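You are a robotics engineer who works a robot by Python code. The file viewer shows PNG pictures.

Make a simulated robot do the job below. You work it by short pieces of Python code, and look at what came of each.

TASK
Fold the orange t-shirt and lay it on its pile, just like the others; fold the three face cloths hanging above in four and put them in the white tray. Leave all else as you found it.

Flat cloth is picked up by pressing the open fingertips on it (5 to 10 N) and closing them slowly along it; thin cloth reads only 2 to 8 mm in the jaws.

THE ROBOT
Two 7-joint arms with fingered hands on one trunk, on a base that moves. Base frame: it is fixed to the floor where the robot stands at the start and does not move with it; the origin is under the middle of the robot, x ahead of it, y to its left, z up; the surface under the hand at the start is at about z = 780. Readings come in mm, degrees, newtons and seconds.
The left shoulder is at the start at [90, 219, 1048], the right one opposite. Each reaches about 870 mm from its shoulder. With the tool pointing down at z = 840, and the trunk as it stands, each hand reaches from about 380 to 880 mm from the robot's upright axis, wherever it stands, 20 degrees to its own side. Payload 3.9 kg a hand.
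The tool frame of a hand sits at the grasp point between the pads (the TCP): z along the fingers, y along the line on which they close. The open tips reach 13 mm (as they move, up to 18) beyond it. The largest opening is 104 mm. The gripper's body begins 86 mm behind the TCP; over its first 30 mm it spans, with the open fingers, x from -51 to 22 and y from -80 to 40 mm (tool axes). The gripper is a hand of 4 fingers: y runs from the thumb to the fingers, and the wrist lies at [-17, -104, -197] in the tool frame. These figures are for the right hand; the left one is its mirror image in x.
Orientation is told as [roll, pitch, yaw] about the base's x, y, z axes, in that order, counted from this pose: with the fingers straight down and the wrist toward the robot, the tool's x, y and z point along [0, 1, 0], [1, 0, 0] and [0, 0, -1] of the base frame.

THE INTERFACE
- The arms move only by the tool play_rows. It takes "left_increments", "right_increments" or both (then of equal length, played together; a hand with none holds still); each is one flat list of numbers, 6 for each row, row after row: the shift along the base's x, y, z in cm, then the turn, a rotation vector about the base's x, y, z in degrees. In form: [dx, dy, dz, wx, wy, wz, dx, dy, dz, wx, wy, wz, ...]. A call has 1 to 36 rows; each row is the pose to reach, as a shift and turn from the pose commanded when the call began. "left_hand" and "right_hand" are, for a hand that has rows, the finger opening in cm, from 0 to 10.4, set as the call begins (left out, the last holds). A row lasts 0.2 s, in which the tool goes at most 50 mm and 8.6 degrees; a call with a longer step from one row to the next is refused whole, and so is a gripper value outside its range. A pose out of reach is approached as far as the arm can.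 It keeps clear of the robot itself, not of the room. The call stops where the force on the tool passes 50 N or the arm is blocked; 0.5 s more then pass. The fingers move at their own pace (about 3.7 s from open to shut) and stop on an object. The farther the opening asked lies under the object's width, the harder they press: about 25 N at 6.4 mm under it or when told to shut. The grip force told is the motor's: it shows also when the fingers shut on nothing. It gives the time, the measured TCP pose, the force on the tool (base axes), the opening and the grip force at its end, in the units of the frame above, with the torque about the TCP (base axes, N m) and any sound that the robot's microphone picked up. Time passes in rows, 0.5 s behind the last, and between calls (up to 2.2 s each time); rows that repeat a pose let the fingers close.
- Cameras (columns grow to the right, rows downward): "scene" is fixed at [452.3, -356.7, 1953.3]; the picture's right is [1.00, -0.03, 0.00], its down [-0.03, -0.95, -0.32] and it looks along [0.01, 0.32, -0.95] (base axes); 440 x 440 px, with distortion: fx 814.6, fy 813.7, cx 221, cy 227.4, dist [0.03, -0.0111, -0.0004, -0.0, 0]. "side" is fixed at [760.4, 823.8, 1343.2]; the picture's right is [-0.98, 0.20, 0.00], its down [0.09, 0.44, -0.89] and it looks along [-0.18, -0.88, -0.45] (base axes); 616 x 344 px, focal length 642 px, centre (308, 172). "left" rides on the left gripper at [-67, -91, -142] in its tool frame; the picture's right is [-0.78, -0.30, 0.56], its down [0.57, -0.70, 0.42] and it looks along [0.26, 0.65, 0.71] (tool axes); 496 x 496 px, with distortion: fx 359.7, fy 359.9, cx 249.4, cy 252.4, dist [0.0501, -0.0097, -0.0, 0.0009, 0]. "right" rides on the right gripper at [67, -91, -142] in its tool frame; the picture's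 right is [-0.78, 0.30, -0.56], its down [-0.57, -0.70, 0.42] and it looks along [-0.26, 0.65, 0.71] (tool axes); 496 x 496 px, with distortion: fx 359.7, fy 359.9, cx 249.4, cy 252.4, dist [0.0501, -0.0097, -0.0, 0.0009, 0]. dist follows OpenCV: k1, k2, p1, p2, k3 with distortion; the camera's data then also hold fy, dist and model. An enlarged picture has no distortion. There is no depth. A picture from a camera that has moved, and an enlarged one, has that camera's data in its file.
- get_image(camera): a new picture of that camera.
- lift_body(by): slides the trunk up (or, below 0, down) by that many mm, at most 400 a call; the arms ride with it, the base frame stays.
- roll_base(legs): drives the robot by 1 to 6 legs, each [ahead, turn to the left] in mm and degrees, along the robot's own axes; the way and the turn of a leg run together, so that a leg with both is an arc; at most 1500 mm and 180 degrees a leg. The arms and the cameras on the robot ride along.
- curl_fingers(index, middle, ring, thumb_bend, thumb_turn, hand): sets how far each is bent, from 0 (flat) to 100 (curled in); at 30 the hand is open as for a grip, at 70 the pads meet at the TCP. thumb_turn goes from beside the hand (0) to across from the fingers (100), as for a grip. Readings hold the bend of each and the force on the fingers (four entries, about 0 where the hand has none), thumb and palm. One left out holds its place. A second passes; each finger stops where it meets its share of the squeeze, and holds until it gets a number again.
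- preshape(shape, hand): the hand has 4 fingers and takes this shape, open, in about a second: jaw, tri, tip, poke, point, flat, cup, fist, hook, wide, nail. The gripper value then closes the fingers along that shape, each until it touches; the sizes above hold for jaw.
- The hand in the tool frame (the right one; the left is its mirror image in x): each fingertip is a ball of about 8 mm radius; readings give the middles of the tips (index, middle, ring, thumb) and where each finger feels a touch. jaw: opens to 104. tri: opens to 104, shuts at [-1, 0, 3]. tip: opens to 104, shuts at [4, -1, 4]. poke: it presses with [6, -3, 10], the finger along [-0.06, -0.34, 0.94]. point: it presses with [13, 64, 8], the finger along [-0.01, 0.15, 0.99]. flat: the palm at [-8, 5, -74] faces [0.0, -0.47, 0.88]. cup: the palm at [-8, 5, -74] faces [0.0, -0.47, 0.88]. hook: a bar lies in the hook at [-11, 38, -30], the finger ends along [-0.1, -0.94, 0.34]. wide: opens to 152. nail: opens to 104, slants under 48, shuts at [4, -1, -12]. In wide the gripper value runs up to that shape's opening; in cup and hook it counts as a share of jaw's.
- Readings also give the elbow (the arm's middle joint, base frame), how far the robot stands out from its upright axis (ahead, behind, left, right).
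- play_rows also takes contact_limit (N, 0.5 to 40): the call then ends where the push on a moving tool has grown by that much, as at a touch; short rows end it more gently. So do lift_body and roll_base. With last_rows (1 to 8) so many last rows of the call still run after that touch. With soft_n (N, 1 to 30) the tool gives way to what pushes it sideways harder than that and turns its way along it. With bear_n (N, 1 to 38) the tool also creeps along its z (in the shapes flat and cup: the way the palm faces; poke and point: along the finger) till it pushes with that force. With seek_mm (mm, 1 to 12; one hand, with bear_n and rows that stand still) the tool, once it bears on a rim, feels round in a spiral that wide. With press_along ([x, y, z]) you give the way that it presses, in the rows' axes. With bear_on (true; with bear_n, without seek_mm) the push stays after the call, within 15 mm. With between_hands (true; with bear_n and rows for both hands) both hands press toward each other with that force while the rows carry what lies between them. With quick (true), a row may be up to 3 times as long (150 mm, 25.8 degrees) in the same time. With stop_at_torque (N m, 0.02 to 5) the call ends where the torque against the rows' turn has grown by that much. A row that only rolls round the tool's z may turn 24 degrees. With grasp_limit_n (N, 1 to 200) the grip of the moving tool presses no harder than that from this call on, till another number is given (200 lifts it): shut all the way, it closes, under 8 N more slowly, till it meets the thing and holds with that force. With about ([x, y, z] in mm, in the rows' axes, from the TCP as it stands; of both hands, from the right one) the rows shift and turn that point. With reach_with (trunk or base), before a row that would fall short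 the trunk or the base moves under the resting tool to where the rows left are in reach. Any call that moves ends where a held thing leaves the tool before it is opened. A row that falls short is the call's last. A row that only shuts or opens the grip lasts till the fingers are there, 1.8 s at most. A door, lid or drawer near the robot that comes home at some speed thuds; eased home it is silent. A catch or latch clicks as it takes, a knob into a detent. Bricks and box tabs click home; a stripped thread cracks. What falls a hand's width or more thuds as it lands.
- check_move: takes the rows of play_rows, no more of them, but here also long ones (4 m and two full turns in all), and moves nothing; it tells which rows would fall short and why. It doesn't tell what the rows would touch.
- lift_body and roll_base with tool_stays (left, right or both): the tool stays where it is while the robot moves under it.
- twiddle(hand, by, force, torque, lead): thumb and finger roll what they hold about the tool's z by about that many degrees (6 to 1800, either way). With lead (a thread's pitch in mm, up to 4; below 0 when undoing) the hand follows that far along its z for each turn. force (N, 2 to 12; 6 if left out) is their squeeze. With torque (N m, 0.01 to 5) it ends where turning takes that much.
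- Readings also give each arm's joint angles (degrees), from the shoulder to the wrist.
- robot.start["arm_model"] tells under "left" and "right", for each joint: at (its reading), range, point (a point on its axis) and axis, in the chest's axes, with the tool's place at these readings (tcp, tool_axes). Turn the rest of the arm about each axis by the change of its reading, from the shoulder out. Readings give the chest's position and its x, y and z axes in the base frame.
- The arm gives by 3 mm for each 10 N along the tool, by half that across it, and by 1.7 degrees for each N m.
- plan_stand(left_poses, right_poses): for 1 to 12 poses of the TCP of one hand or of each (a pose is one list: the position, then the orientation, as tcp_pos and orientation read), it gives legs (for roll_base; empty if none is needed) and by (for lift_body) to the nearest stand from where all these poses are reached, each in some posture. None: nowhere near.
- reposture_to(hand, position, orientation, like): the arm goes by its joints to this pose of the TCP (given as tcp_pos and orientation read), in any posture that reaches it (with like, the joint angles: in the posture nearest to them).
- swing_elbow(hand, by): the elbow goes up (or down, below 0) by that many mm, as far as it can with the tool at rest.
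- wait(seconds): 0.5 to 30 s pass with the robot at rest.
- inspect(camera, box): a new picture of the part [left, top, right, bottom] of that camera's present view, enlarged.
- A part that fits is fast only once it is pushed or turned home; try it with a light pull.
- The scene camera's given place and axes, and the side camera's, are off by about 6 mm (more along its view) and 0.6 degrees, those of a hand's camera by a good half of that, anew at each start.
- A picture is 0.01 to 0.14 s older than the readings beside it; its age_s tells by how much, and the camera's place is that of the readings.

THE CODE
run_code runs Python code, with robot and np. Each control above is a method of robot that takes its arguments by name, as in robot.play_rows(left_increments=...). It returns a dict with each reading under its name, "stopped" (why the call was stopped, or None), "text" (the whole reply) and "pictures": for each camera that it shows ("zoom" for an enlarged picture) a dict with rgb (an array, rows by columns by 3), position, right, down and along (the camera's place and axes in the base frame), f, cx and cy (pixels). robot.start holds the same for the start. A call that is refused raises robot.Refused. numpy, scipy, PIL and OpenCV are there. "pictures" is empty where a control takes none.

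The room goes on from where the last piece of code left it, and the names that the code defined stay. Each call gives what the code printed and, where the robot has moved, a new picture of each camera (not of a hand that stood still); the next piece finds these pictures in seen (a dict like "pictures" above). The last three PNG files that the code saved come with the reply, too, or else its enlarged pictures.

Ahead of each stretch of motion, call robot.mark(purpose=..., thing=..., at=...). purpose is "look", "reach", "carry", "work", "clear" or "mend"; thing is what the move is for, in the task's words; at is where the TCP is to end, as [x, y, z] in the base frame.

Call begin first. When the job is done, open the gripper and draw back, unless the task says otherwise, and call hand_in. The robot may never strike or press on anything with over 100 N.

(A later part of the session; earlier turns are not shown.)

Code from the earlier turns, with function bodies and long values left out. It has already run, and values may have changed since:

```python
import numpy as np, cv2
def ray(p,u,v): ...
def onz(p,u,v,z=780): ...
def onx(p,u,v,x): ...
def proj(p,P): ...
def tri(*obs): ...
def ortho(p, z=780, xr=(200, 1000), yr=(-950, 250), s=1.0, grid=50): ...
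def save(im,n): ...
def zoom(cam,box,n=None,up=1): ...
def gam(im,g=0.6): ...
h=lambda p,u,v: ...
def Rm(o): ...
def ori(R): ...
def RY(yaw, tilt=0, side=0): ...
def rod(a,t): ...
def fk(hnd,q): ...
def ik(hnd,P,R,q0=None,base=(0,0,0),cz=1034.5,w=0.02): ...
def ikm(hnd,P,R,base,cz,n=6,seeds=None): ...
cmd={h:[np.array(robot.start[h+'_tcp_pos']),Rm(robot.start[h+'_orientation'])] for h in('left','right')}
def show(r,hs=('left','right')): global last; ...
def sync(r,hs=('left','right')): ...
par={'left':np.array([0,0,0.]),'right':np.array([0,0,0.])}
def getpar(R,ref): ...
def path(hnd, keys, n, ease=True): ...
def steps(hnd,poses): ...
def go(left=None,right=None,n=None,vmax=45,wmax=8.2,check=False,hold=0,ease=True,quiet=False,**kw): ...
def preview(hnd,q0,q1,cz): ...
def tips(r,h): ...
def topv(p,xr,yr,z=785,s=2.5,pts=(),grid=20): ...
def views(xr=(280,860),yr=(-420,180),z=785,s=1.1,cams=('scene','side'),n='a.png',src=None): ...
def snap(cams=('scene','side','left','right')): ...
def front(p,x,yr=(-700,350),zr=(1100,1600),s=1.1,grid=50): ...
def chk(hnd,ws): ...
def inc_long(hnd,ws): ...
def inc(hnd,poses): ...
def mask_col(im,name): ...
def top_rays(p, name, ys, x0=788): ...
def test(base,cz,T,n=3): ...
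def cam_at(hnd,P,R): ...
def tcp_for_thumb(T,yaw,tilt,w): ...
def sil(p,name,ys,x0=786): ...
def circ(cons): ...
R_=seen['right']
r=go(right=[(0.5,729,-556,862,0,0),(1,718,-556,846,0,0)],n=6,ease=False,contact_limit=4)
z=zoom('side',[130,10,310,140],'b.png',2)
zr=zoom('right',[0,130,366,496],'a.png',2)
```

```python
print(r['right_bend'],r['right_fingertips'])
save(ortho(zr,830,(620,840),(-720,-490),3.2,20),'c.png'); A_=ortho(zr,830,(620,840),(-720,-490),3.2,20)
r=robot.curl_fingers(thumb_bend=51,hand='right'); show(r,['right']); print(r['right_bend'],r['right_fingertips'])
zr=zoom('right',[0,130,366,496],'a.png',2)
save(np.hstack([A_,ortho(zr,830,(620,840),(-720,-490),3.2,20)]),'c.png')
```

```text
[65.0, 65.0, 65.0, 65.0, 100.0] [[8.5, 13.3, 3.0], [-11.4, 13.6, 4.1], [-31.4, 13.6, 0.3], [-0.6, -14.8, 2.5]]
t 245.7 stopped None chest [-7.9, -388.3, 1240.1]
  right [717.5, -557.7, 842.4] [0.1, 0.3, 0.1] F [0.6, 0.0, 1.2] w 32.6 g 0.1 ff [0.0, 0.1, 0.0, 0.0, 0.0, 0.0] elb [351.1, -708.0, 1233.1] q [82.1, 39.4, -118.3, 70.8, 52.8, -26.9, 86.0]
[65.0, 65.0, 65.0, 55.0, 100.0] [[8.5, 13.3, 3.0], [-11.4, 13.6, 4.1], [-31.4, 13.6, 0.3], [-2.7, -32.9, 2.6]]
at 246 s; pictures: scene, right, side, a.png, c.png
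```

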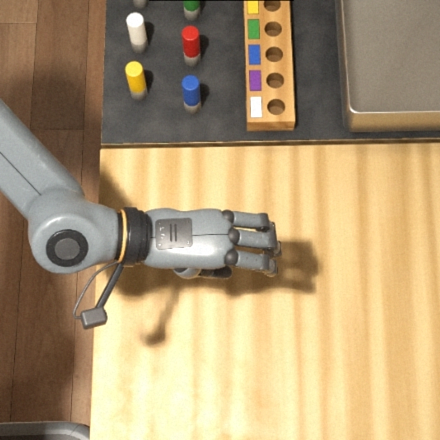

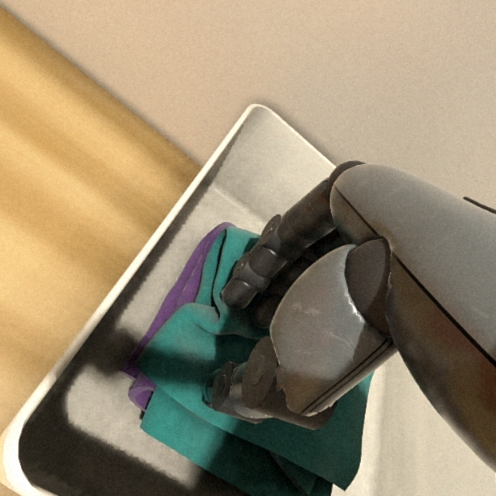

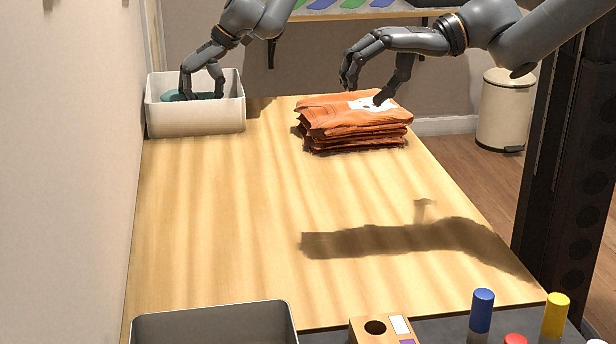

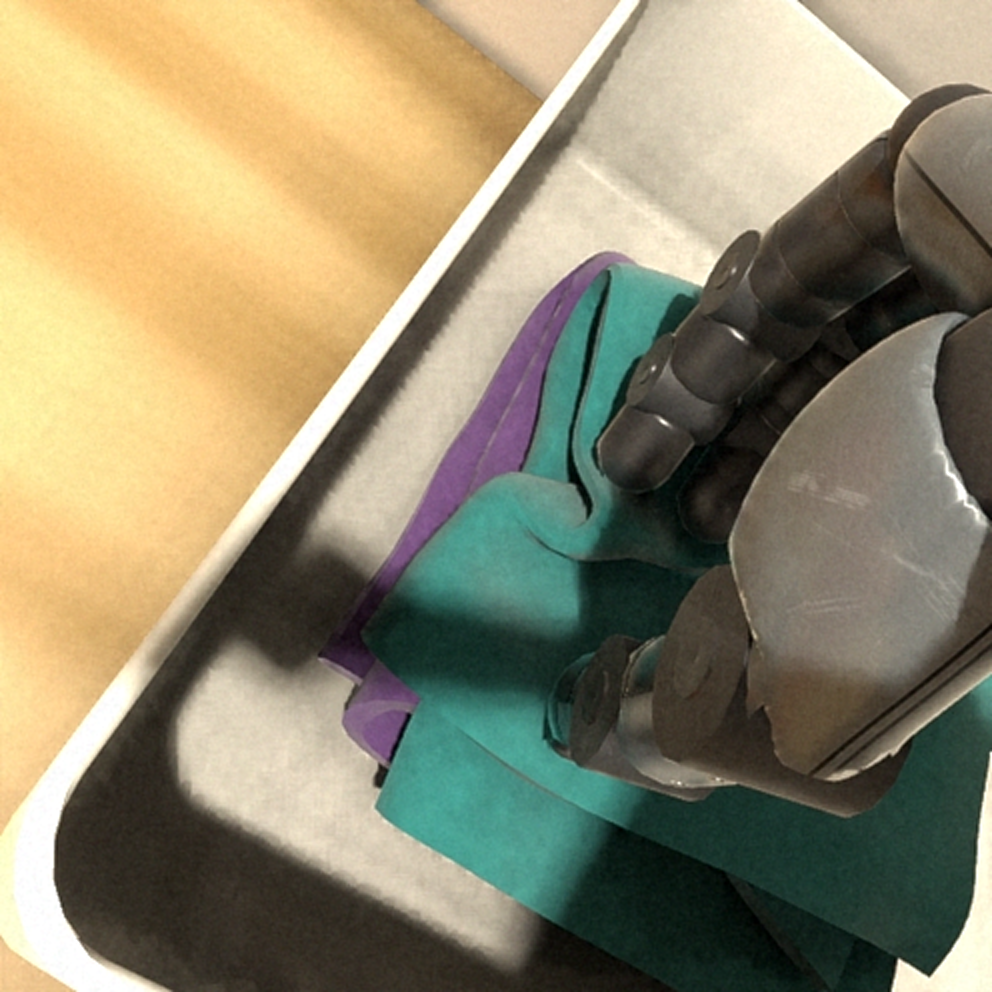

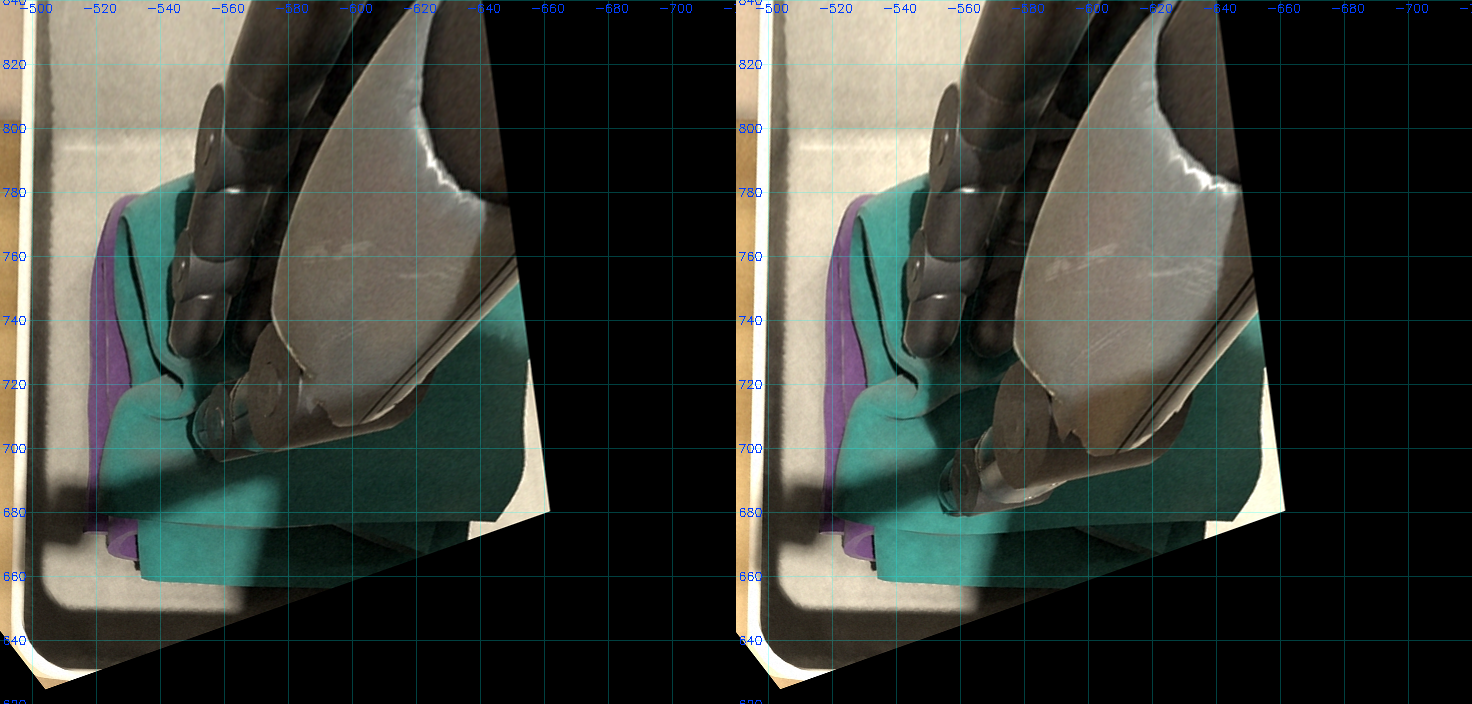

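```python
r=go(right=[(1,718,-556,836,0,5)],n=2,hold=4,bear_n=3)
print(r['right_bend'],r['right_fingertips'])
zr=zoom('right',[0,130,366,496]); A_=ortho(zr,822,(620,840),(-720,-490),3.2,20)
save(A_,'c.png'); save(cv2.resize(zr['rgb'],None,fx=2,fy=2),'a.png')
```

```text
2 rows
t 247.1 stopped None chest [-8.2, -388.3, 1240.1]
  right [717.4, -557.6, 835.7] [0.3, -4.7, 0.1] F [0.3, 0.2, 2.7] w 33.1 g 0.1 ff [0.0, 0.0, 0.0, 0.0, 0.0, 0.1] elb [343.0, -722.9, 1214.1] q [77.2, 41.6, -114.2, 71.7, 35.7, -27.8, 96.7]
  > right joints allow a turn about the tool's z of: [70.0, -60.0]
[65.0, 65.0, 65.0, 54.0, 100.0] [[8.5, 13.3, 3.0], [-11.4, 13.6, 4.1], [-31.4, 13.6, 0.3], [-2.7, -32.9, 2.6]]
at 247 s; pictures: scene, right, side, c.png, a.png
```

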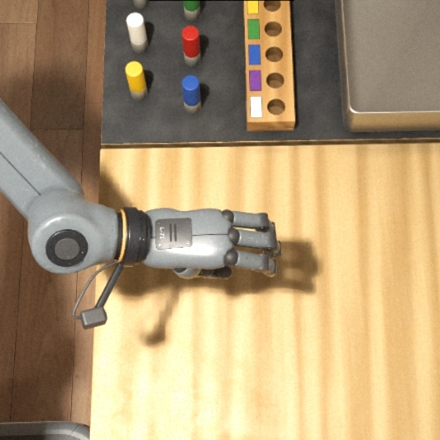

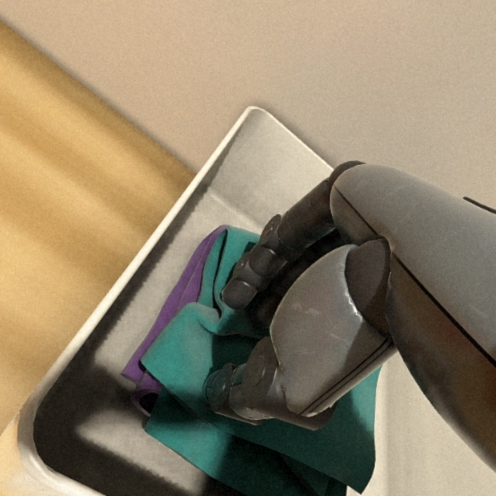

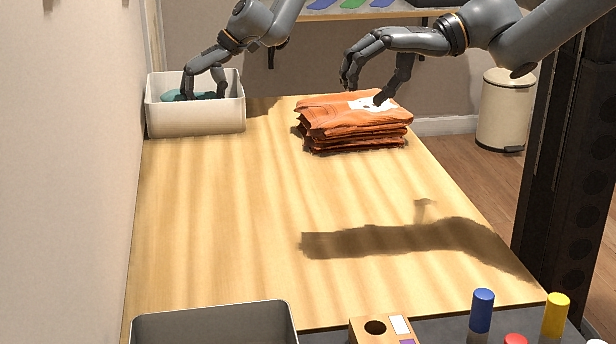

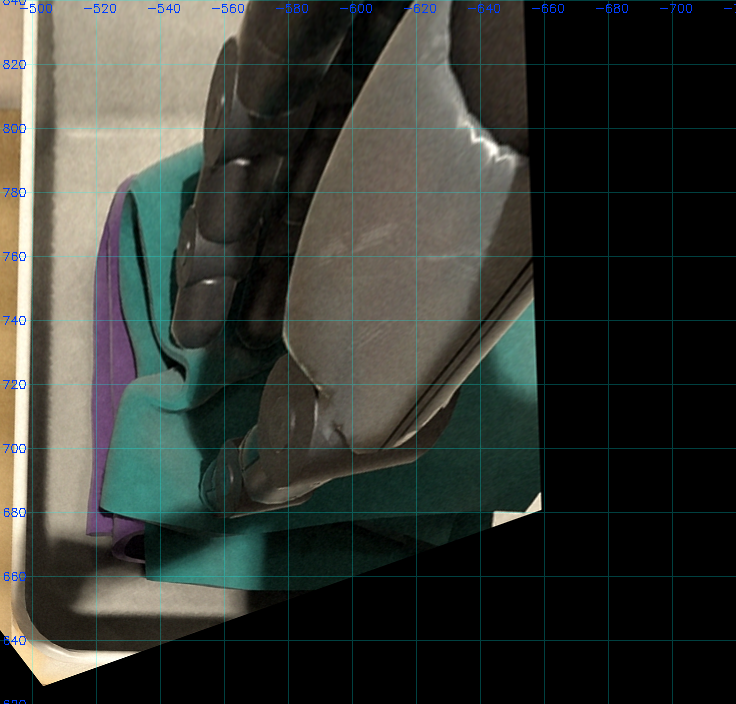

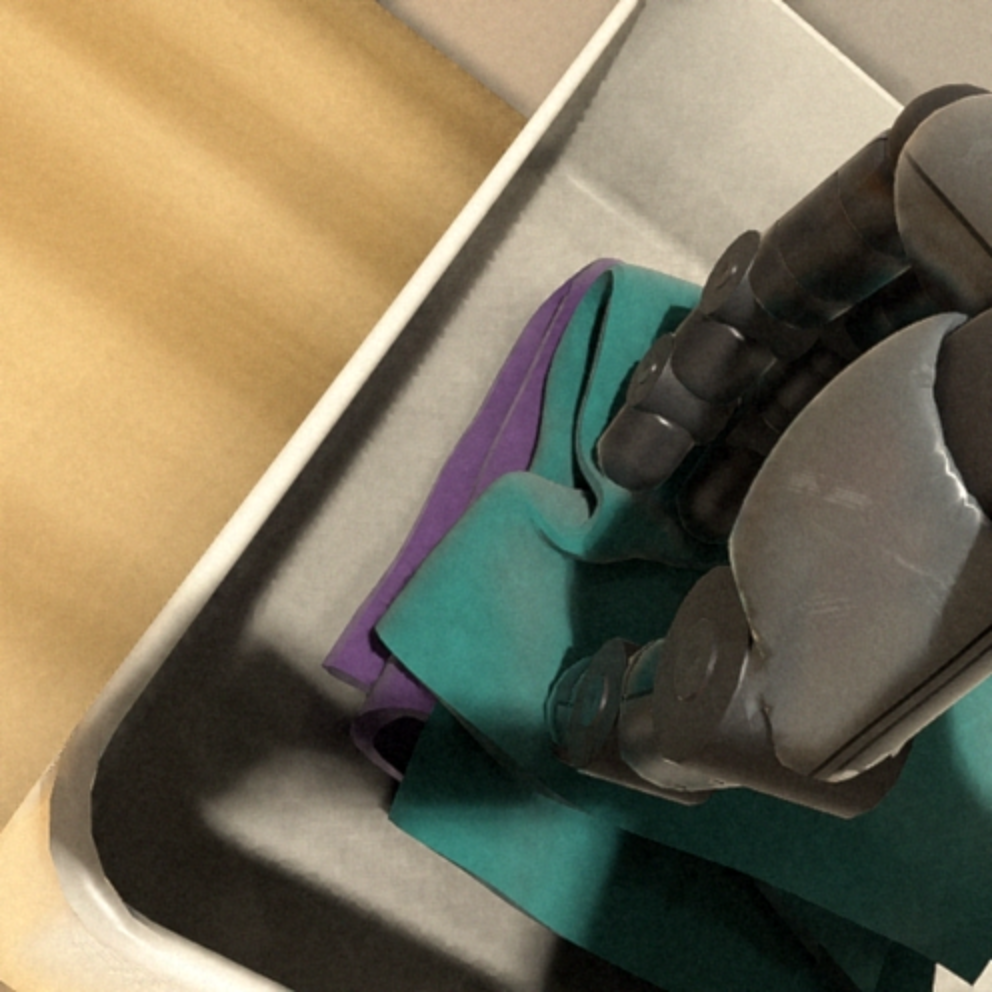

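```python
r=robot.curl_fingers(thumb_bend=37,hand='right'); show(r,['right']); print(r['right_bend'],r['right_fingertips'])
zr=zoom('right',[0,130,366,496],'a.png',2)
save(np.hstack([A_,ortho(zr,822,(620,840),(-720,-490),3.2,20)]),'c.png')
```

```text
t 248.1 stopped None chest [-8.0, -388.3, 1240.1]
  right [717.5, -557.5, 835.3] [0.3, -4.7, 0.1] F [0.8, 0.1, 2.3] w 49.2 g 0.1 ff [0.0, 0.1, 0.0, 0.0, 0.0, 0.1] elb [343.0, -722.9, 1214.1] q [77.2, 41.5, -114.2, 71.7, 35.6, -27.8, 96.7]
[65.0, 65.0, 65.0, 36.0, 100.0] [[8.5, 13.3, 3.0], [-11.4, 13.6, 4.1], [-31.4, 13.6, 0.3], [-5.9, -48.6, 2.9]]
at 248 s; pictures: scene, right, side, a.png, c.png
```

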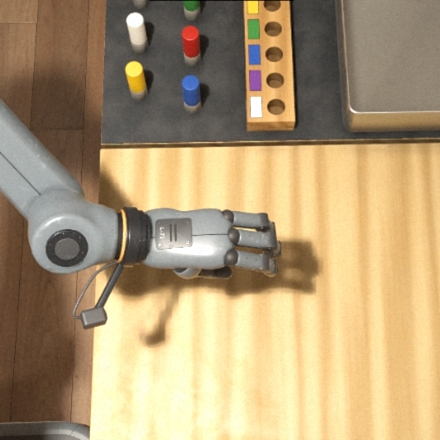

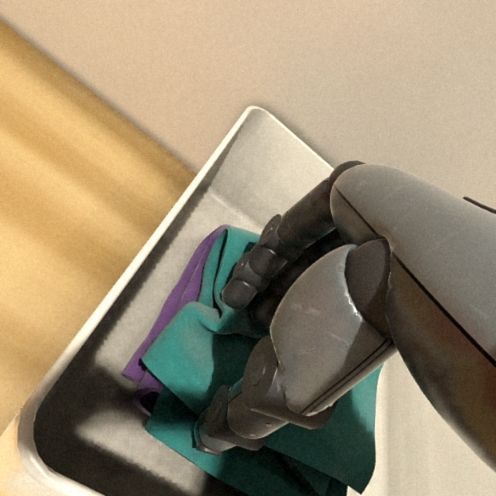

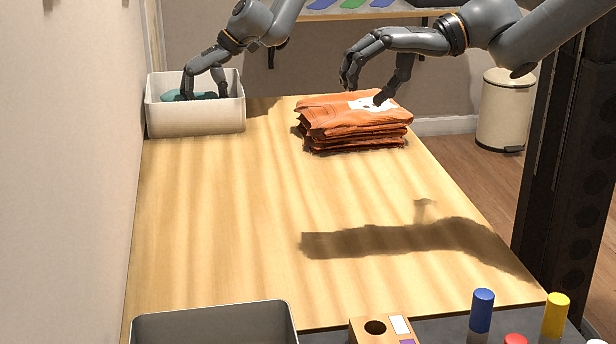

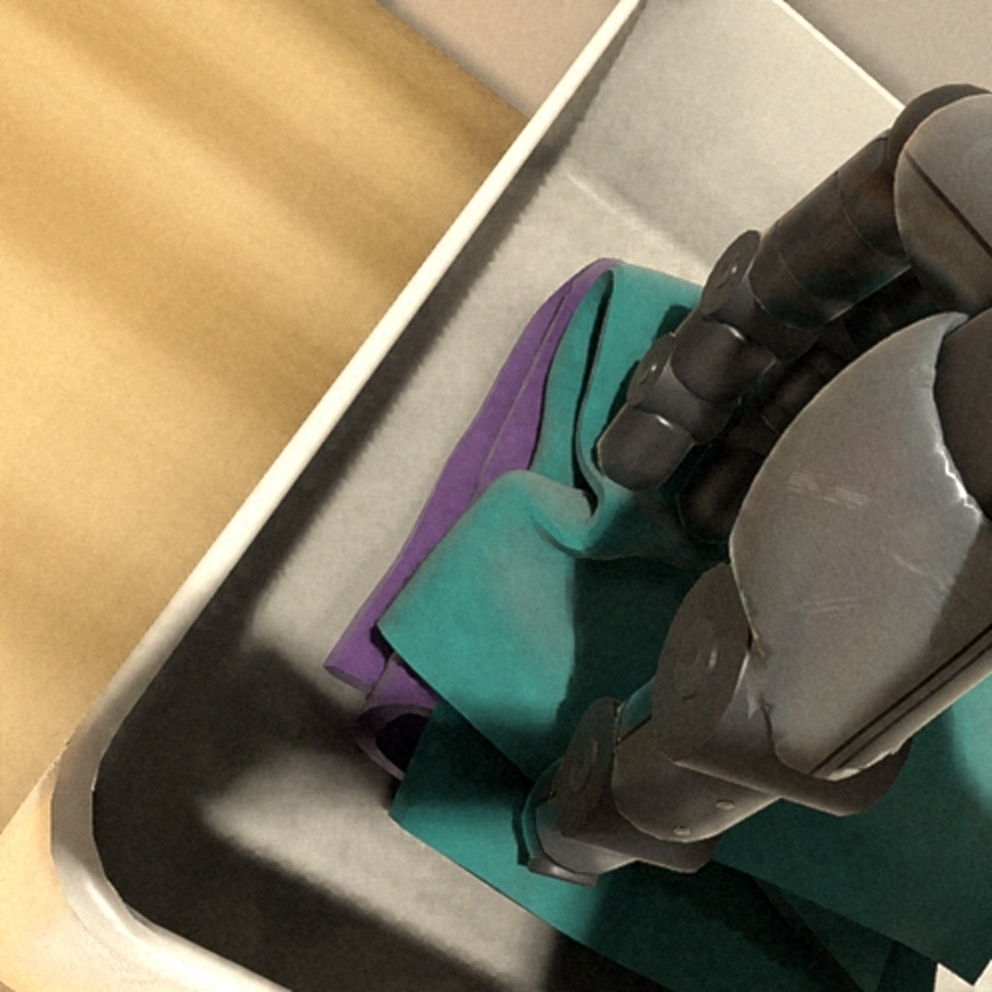

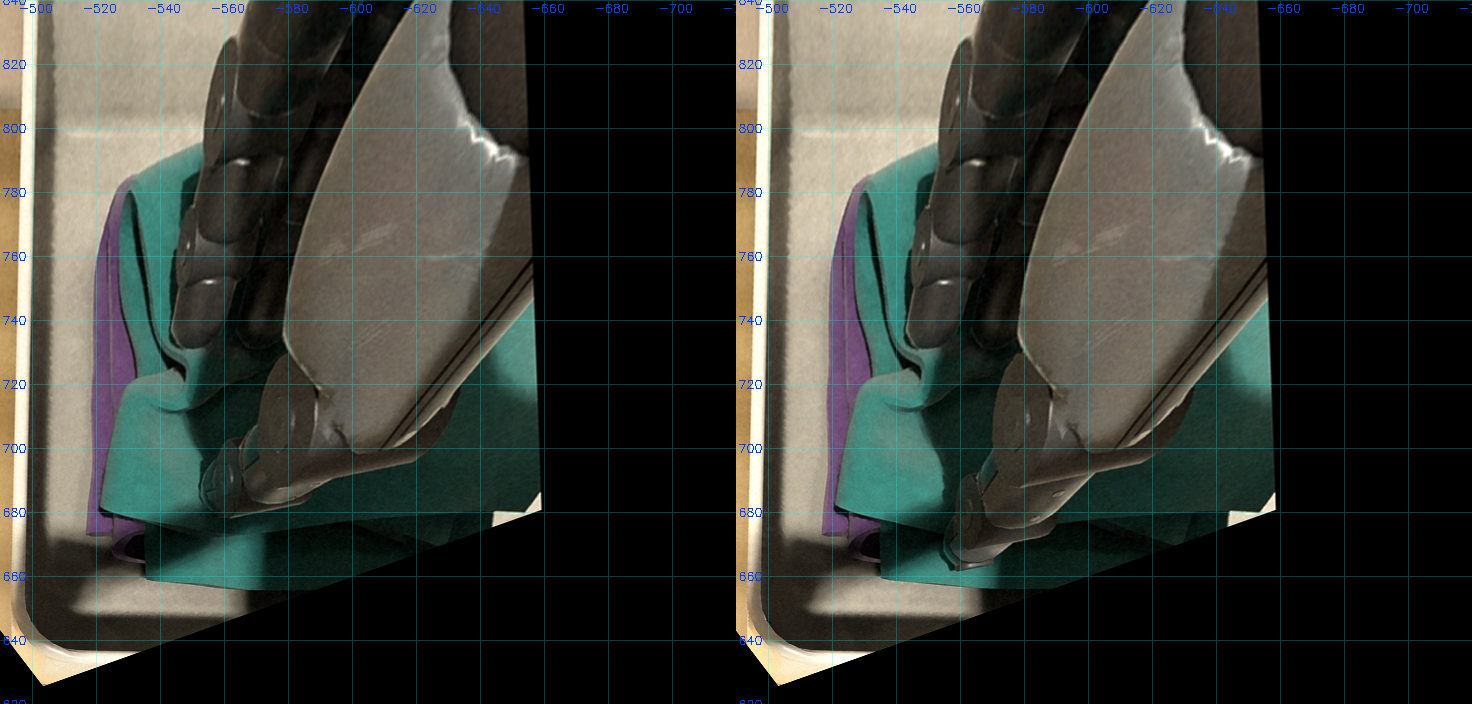

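```python
robot.mark(purpose='clear',thing='teal face cloth',at=[712,-566,950])
r=go(right=[(0.4,718,-557,880,0,3),(1,712,-566,950,5,0)],n=7)
z=zoom('side',[130,10,310,140],'b.png',2)
zr=zoom('right',[0,130,366,496],'a.png',2)
save(ortho(zr,825,(620,840),(-720,-490),3.2,20),'c.png')
```

```text
7 rows
t 249.2 stopped stopped in row 4 (right hand): the held thing left the tool; the commanded pose is now the measured one chest [-8.0, -388.3, 1240.1]
  right [717.0, -557.2, 886.3] [-0.1, -3.0, 0.1] F [0.1, -0.4, 0.2] w 52.1 g 0.1 ff [0.0, 0.1, 0.0, 0.0, 0.0, 0.0] elb [342.9, -731.1, 1255.2] q [84.4, 45.6, -115.0, 78.9, 46.1, -31.0, 89.4]
  > right joints allow a turn about the tool's z of: [80.0, -30.0]
  > stopped in row 4 (right hand): the held thing left the tool; the commanded pose is now the measured one
at 249 s; pictures: scene, right, side, b.png, a.png, c.png
```

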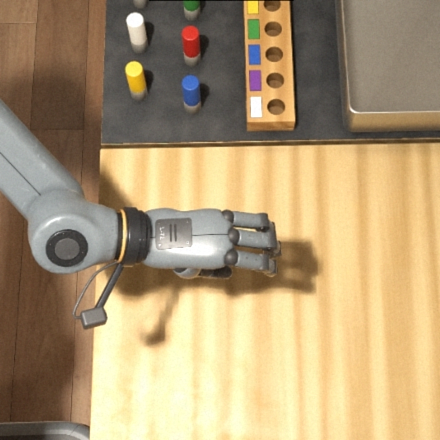

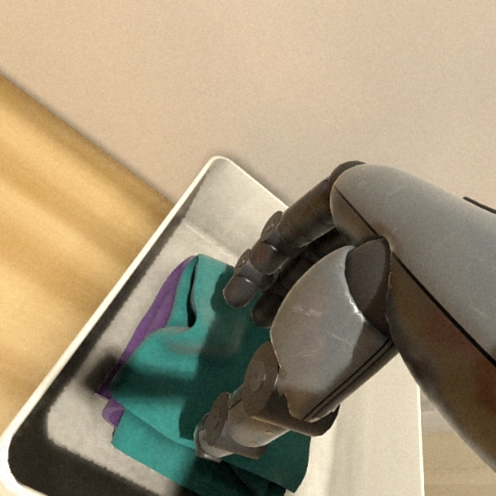

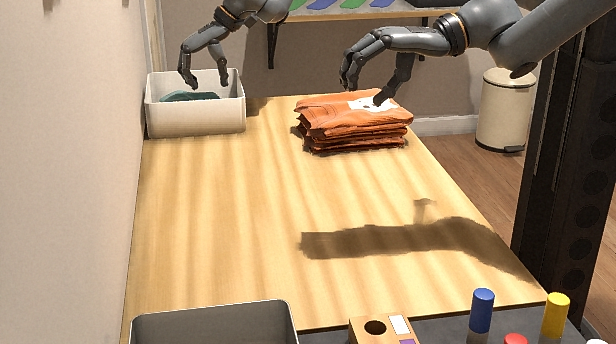

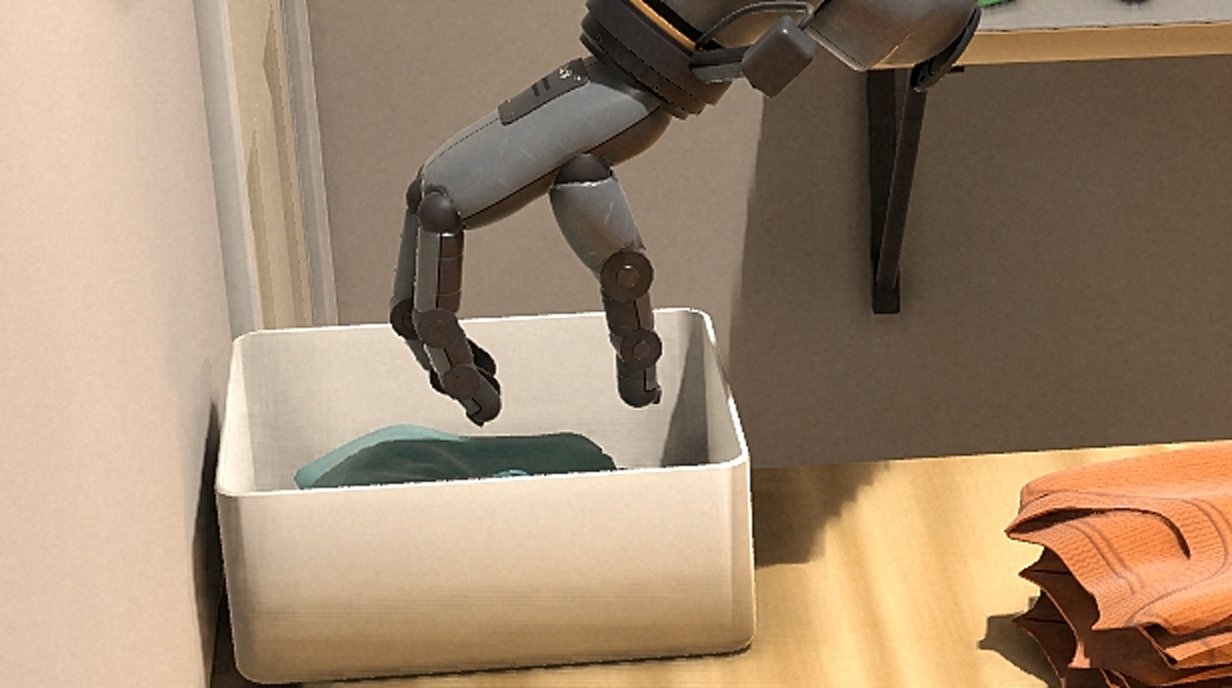

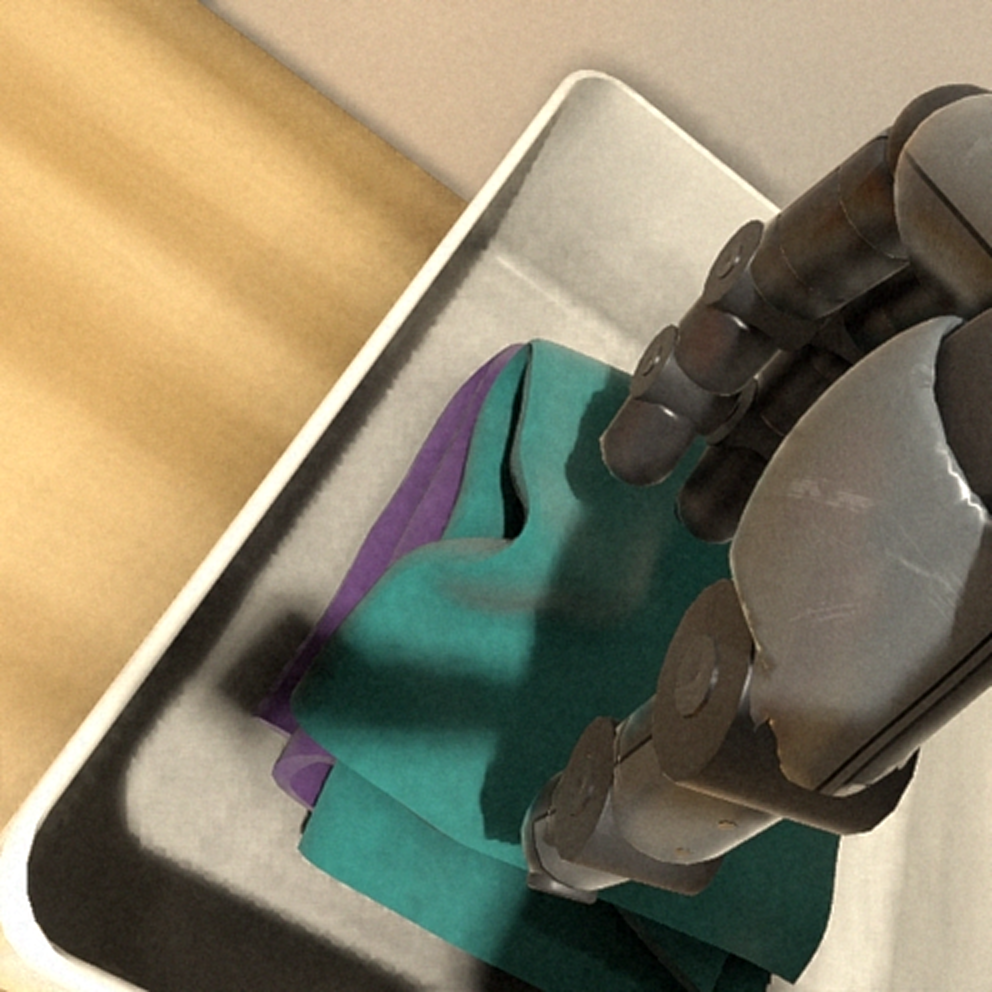

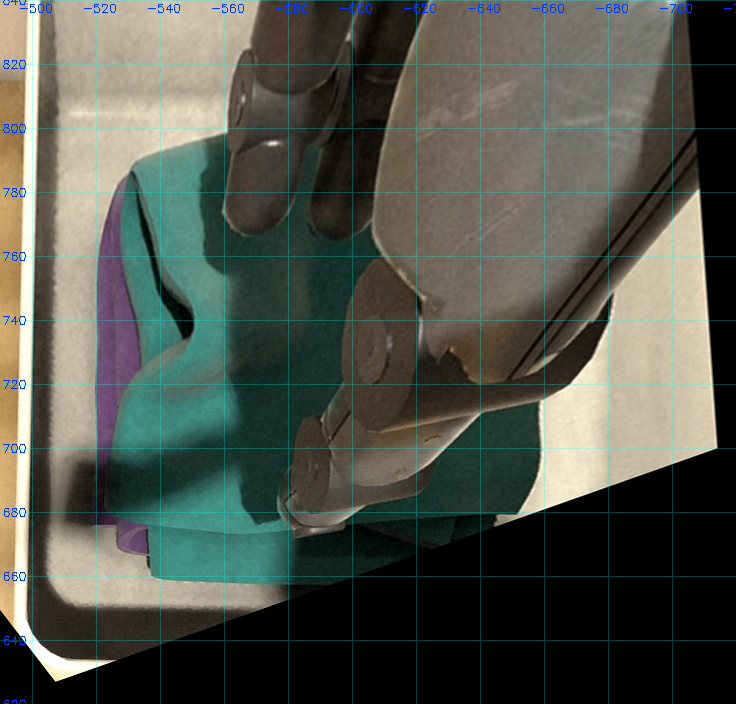

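```python
print(cmd,par)
KL=[(0.35,545,-215,1170,0,33),(0.75,655,-420,1365,-1,33),(1,742,-478,1407,-1,33)]
KR=[(0.18,700,-575,975,0,9),(0.5,655,-630,1200,-1,25),(0.8,680,-648,1385,-1,32),(1,739,-649,1416,-1,33)]
go(left=KL,right=KR,n=20,check=True)
```

```text
{'left': [array([ 480.,  -90., 1010.]), array([[ 0. ,  0.8,  0.5],
       [ 1. ,  0. ,  0. ],
       [ 0. ,  0.5, -0.8]])], 'right': [array([ 717. , -557.2,  886.3]), array([[-0. ,  1. ,  0.1],
       [ 1. ,  0. , -0. ],
       [-0. ,  0.1, -1. ]])]} {'left': array([ 0., 33.,  0.]), 'right': array([5., 0., 0.])}
24 rows; left hand would fall short: row 14, 15, 16, 17, 18, 19, 20, 21, 22, 23, 24 (row 14: joint 1, 2 at its end (1 is at the shoulder); short by 34.0 mm and 0.0 degrees; another posture of the arm reaches the last pose; with reach_with the robot looks for a place from which the rows are in reach)
left fingertips at the last pose, as now bent (base frame): [[769.0, -489.0, 1419.0], [770.0, -468.0, 1419.0], [768.0, -447.0, 1422.0], [716.0, -478.0, 1386.0]]
right fingertips at the last pose, as now bent (base frame): [[752.0, -642.0, 1421.0], [753.0, -661.0, 1420.0], [750.0, -681.0, 1423.0], [697.0, -655.0, 1386.0]]
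at 249 s; pictures: scene, side
```

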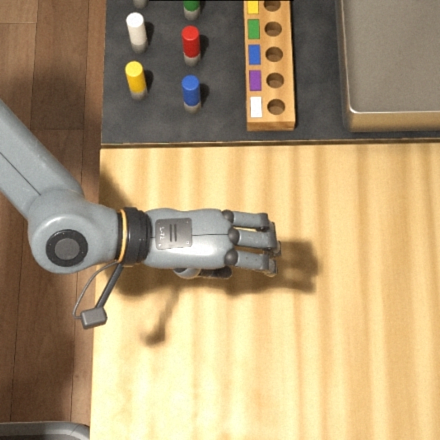

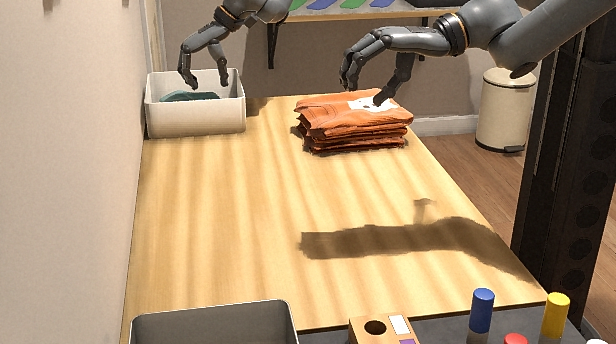

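```python
for KL in ([(0.25,600,-140,1080,0,33),(0.5,655,-260,1220,0,33),(0.8,690,-425,1380,-1,33),(1,742,-478,1407,-1,33)],
           [(0.25,620,-170,1040,0,33),(0.5,680,-310,1160,0,33),(0.8,695,-440,1370,-1,33),(1,742,-478,1407,-1,33)],
           [(0.25,620,-110,1100,0,33),(0.5,670,-200,1280,0,33),(0.8,700,-390,1395,-1,33),(1,742,-478,1407,-1,33)]):
    go(left=KL,right=KR,n=20,check=True); print()
```

```text
25 rows; every row is in reach
left fingertips at the last pose, as now bent (base frame): [[769.0, -489.0, 1419.0], [770.0, -468.0, 1419.0], [768.0, -447.0, 1422.0], [716.0, -478.0, 1386.0]]
right fingertips at the last pose, as now bent (base frame): [[752.0, -642.0, 1421.0], [753.0, -661.0, 1420.0], [750.0, -681.0, 1423.0], [697.0, -655.0, 1386.0]]

27 rows; every row is in reach
left fingertips at the last pose, as now bent (base frame): [[769.0, -489.0, 1419.0], [770.0, -468.0, 1419.0], [768.0, -447.0, 1422.0], [716.0, -478.0, 1386.0]]
right fingertips at the last pose, as now bent (base frame): [[752.0, -642.0, 1421.0], [753.0, -661.0, 1420.0], [750.0, -681.0, 1423.0], [697.0, -655.0, 1386.0]]

26 rows; every row is in reach
left fingertips at the last pose, as now bent (base frame): [[769.0, -489.0, 1419.0], [770.0, -468.0, 1419.0], [768.0, -447.0, 1422.0], [716.0, -478.0, 1386.0]]
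right fingertips at the last pose, as now bent (base frame): [[752.0, -642.0, 1421.0], [753.0, -661.0, 1420.0], [750.0, -681.0, 1423.0], [697.0, -655.0, 1386.0]]

at 249 s; pictures: scene, side
```

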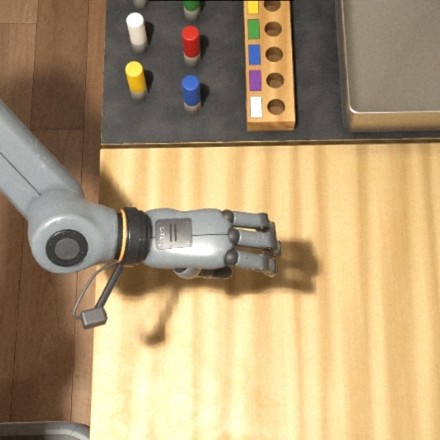

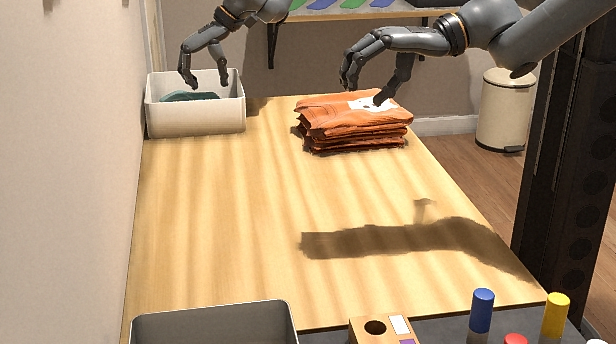

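```python
KL=[(0.25,600,-140,1080,0,33),(0.5,655,-260,1220,0,33),(0.8,690,-425,1380,-1,33),(1,742,-478,1407,-1,33)]
robot.mark(purpose='reach',thing='grey face cloth',at=[780,-649,1353])
r=go(left=KL,right=KR,n=20,right_hand=4.6,left_hand=4.6)
S=snap(('left','right'))
save(np.hstack([front(S['left'],780,(-740,-380),(1180,1420),2.2,20),front(S['right'],778,(-740,-380),(1180,1420),2.2,20)]),'a.png')
```

```text
25 rows
t 254.8 stopped None chest [-7.9, -388.4, 1241.1]
  left [741.0, -478.5, 1406.0] [-0.1, -32.8, -1.1] F [0.1, 0.1, -0.3] w 45.6 g 0.1 ff [0.0, 0.0, 0.1, 0.0, 0.0, 0.1] elb [352.1, -200.0, 1377.0] q [110.6, 25.0, -71.5, 61.3, 45.9, -69.2, 66.9]
  right [739.0, -649.1, 1416.1] [0.1, -32.8, -1.1] F [0.1, -0.6, 0.4] w 45.6 g 0.0 ff [0.0, 0.1, 0.0, 0.0, 0.0, 0.0] elb [235.0, -795.1, 1421.0] q [120.4, 74.1, -99.8, 87.9, 69.5, -43.9, 55.7]
  > left joints allow a turn about the tool's z of: [70.0, -30.0]
  > right joints allow a turn about the tool's z of: [30.0, -70.0]
at 255 s; pictures: scene, right, left, side, a.png
```

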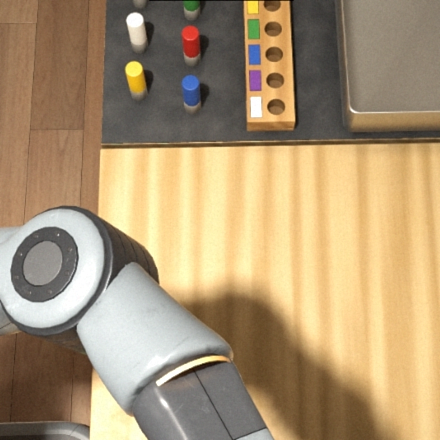

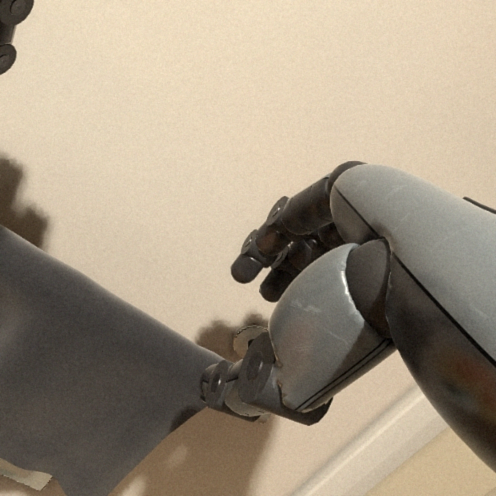

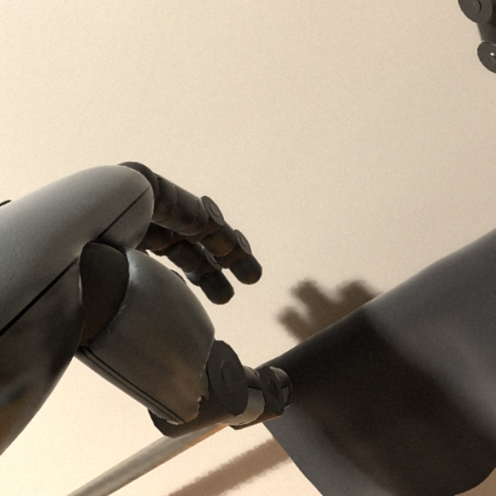

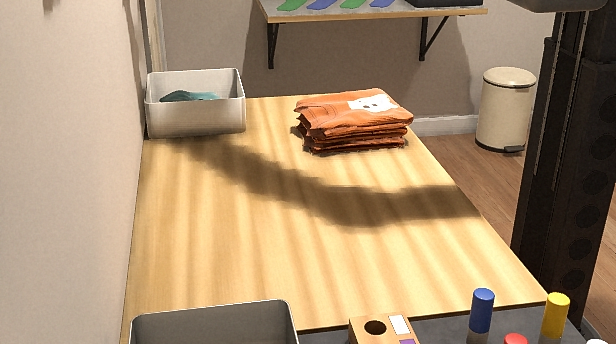

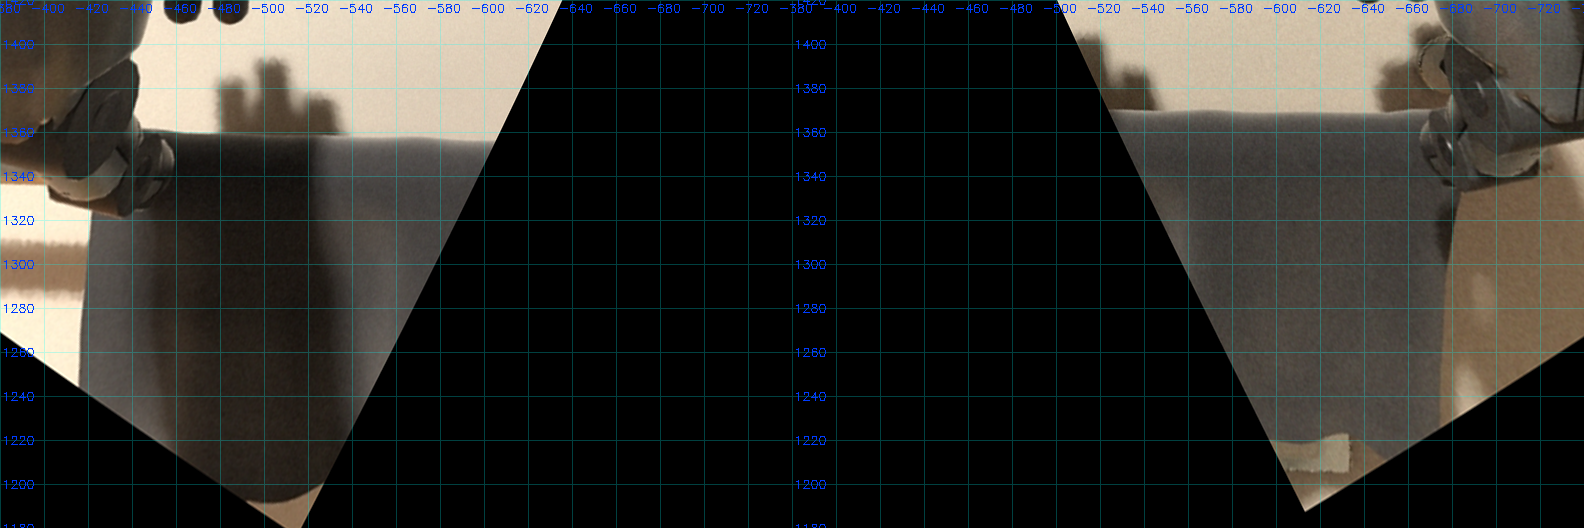

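```python
robot.mark(purpose='reach',thing='grey face cloth',at=[780,-639,1353])
r=go(left=[(0.45,760,-469,1379,-1,33),(1,783,-468,1344,-1,33)],right=[(0.45,757,-640,1388,-1,33),(1,780,-639,1353,-1,33)],n=7)
S=snap(('left','right'))
save(np.hstack([front(S['left'],783,(-600,-380),(1260,1420),3.5,20),front(S['right'],780,(-730,-510),(1260,1420),3.5,20)]),'a.png')
```

```text
7 rows
t 256.7 stopped None chest [-7.3, -388.7, 1239.7]
  left [783.2, -468.8, 1342.2] [0.0, -32.7, -1.2] F [0.1, 0.2, -0.3] w 45.6 g 0.1 ff [0.0, 0.1, 0.0, 0.0, 0.0, 0.0] elb [362.0, -201.0, 1346.0] q [105.5, 23.3, -75.7, 57.3, 42.7, -61.7, 69.4]
  right [780.9, -639.3, 1351.8] [0.1, -32.9, -1.1] F [0.6, -0.3, 0.2] w 45.6 g 0.1 ff [0.0, 0.0, 0.1, 0.0, 0.0, 0.0] elb [263.1, -783.0, 1403.0] q [114.2, 68.7, -102.8, 83.9, 61.3, -37.1, 63.8]
  > left joints allow a turn about the tool's z of: [60.0, -30.0]
  > right joints allow a turn about the tool's z of: [30.0, -20.0]
at 257 s; pictures: scene, right, left, side, a.png
```

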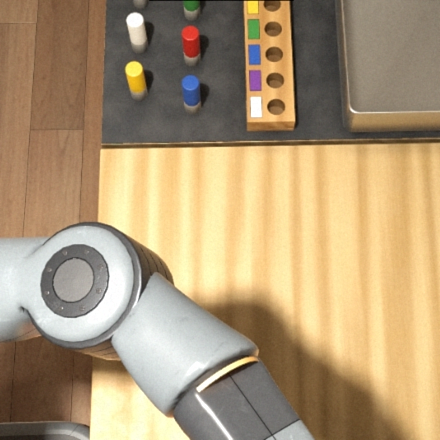

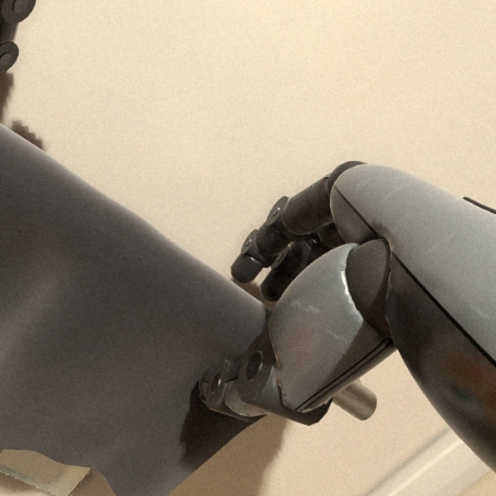

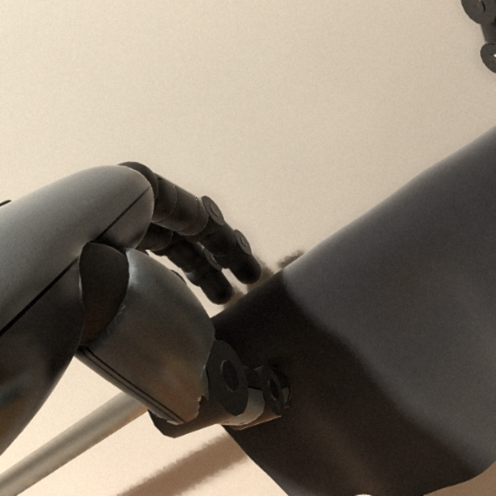

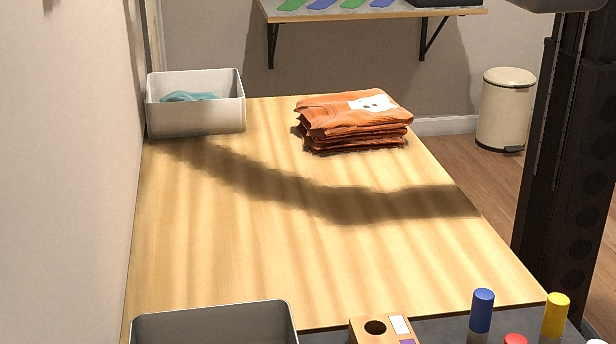

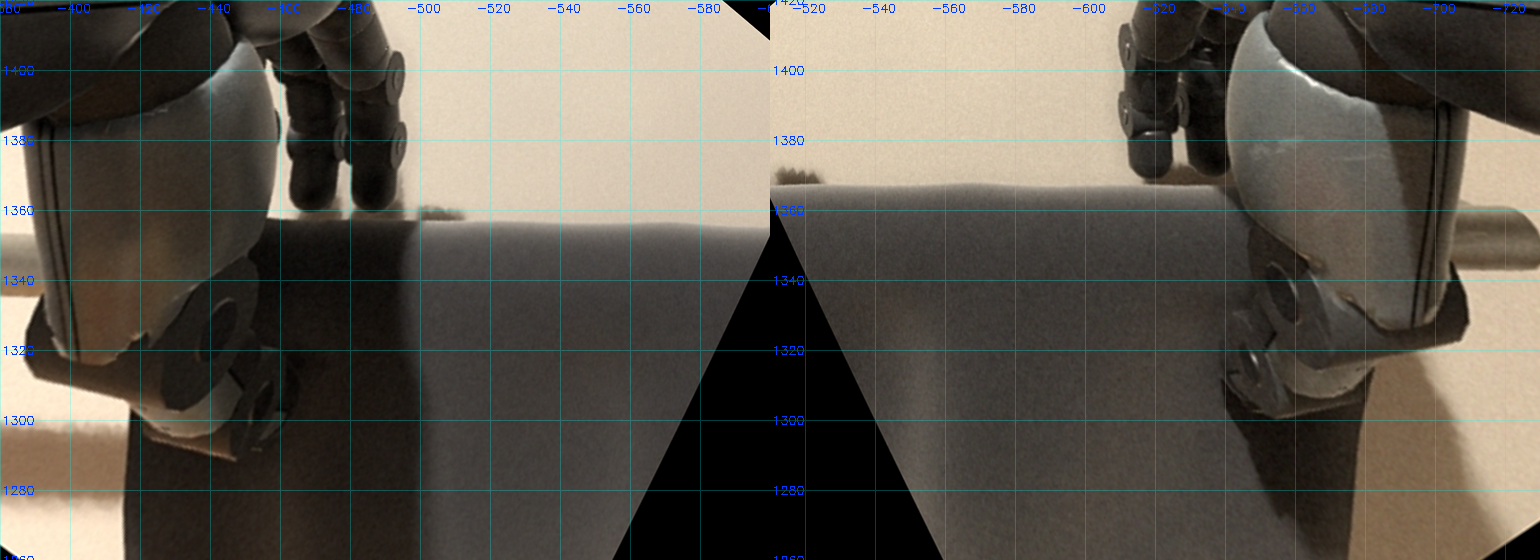

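```python
r=robot.play_rows(left_increments=[0]*36,right_increments=[0]*36,left_hand=0,right_hand=0,grasp_limit_n=9); show(r)
d=-30*cmd['left'][1][:,2]; print(d)
L=cmd['left'][0]+d; R=cmd['right'][0]+d
robot.mark(purpose='work',thing='grey face cloth',at=[round(float(v)) for v in R])
r=go(left=[(1,*L,-1,33)],right=[(1,*R,-1,33)],n=12,ease=False)
```

```text
t 261.5 stopped None chest [-6.4, -388.6, 1239.6]
  left [784.4, -468.5, 1342.5] [-0.1, -32.8, -1.2] F [2.9, -0.6, 2.4] w 4.3 g 9.0 ff [0.0, 0.0, 0.0, 0.0, 0.0, 0.0] elb [362.0, -201.0, 1346.0] q [105.5, 23.4, -75.7, 57.3, 42.8, -61.6, 69.3]
  right [782.8, -639.4, 1352.9] [0.3, -32.8, -1.1] F [4.8, 0.2, 1.8] w 3.8 g 9.0 ff [0.0, 0.1, 0.0, 0.1, 0.0, 0.1] elb [263.7, -781.9, 1403.1] q [114.3, 68.5, -102.8, 83.5, 61.8, -37.0, 63.4]
  > left joints allow a turn about the tool's z of: [60.0, -30.0]
  > right joints allow a turn about the tool's z of: [30.0, -20.0]
[-16.3   0.3  25.2]
12 rows
t 264.5 stopped None chest [-20.2, -387.9, 1241.0]
  left [749.0, -469.3, 1378.8] [-0.1, -33.6, -1.3] F [-0.6, 0.1, 0.0] w 0.0 g 9.1 ff [0.1, 0.0, 0.0, 0.0, 0.1, 0.1] elb [359.1, -192.0, 1359.8] q [107.1, 25.7, -73.6, 61.8, 43.4, -65.5, 68.9]
  right [746.3, -638.9, 1390.8] [0.2, -33.8, -1.1] F [-0.5, -0.7, 1.5] w 0.0 g 9.1 ff [0.1, 0.0, 0.0, 0.0, 0.0, 0.1] elb [246.9, -789.0, 1414.9] q [118.1, 71.3, -102.9, 87.0, 64.2, -39.7, 61.9]
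  > left joints allow a turn about the tool's z of: [60.0, -30.0]
  > right joints allow a turn about the tool's z of: [30.0, -20.0]
at 265 s; pictures: scene, right, left, side
```

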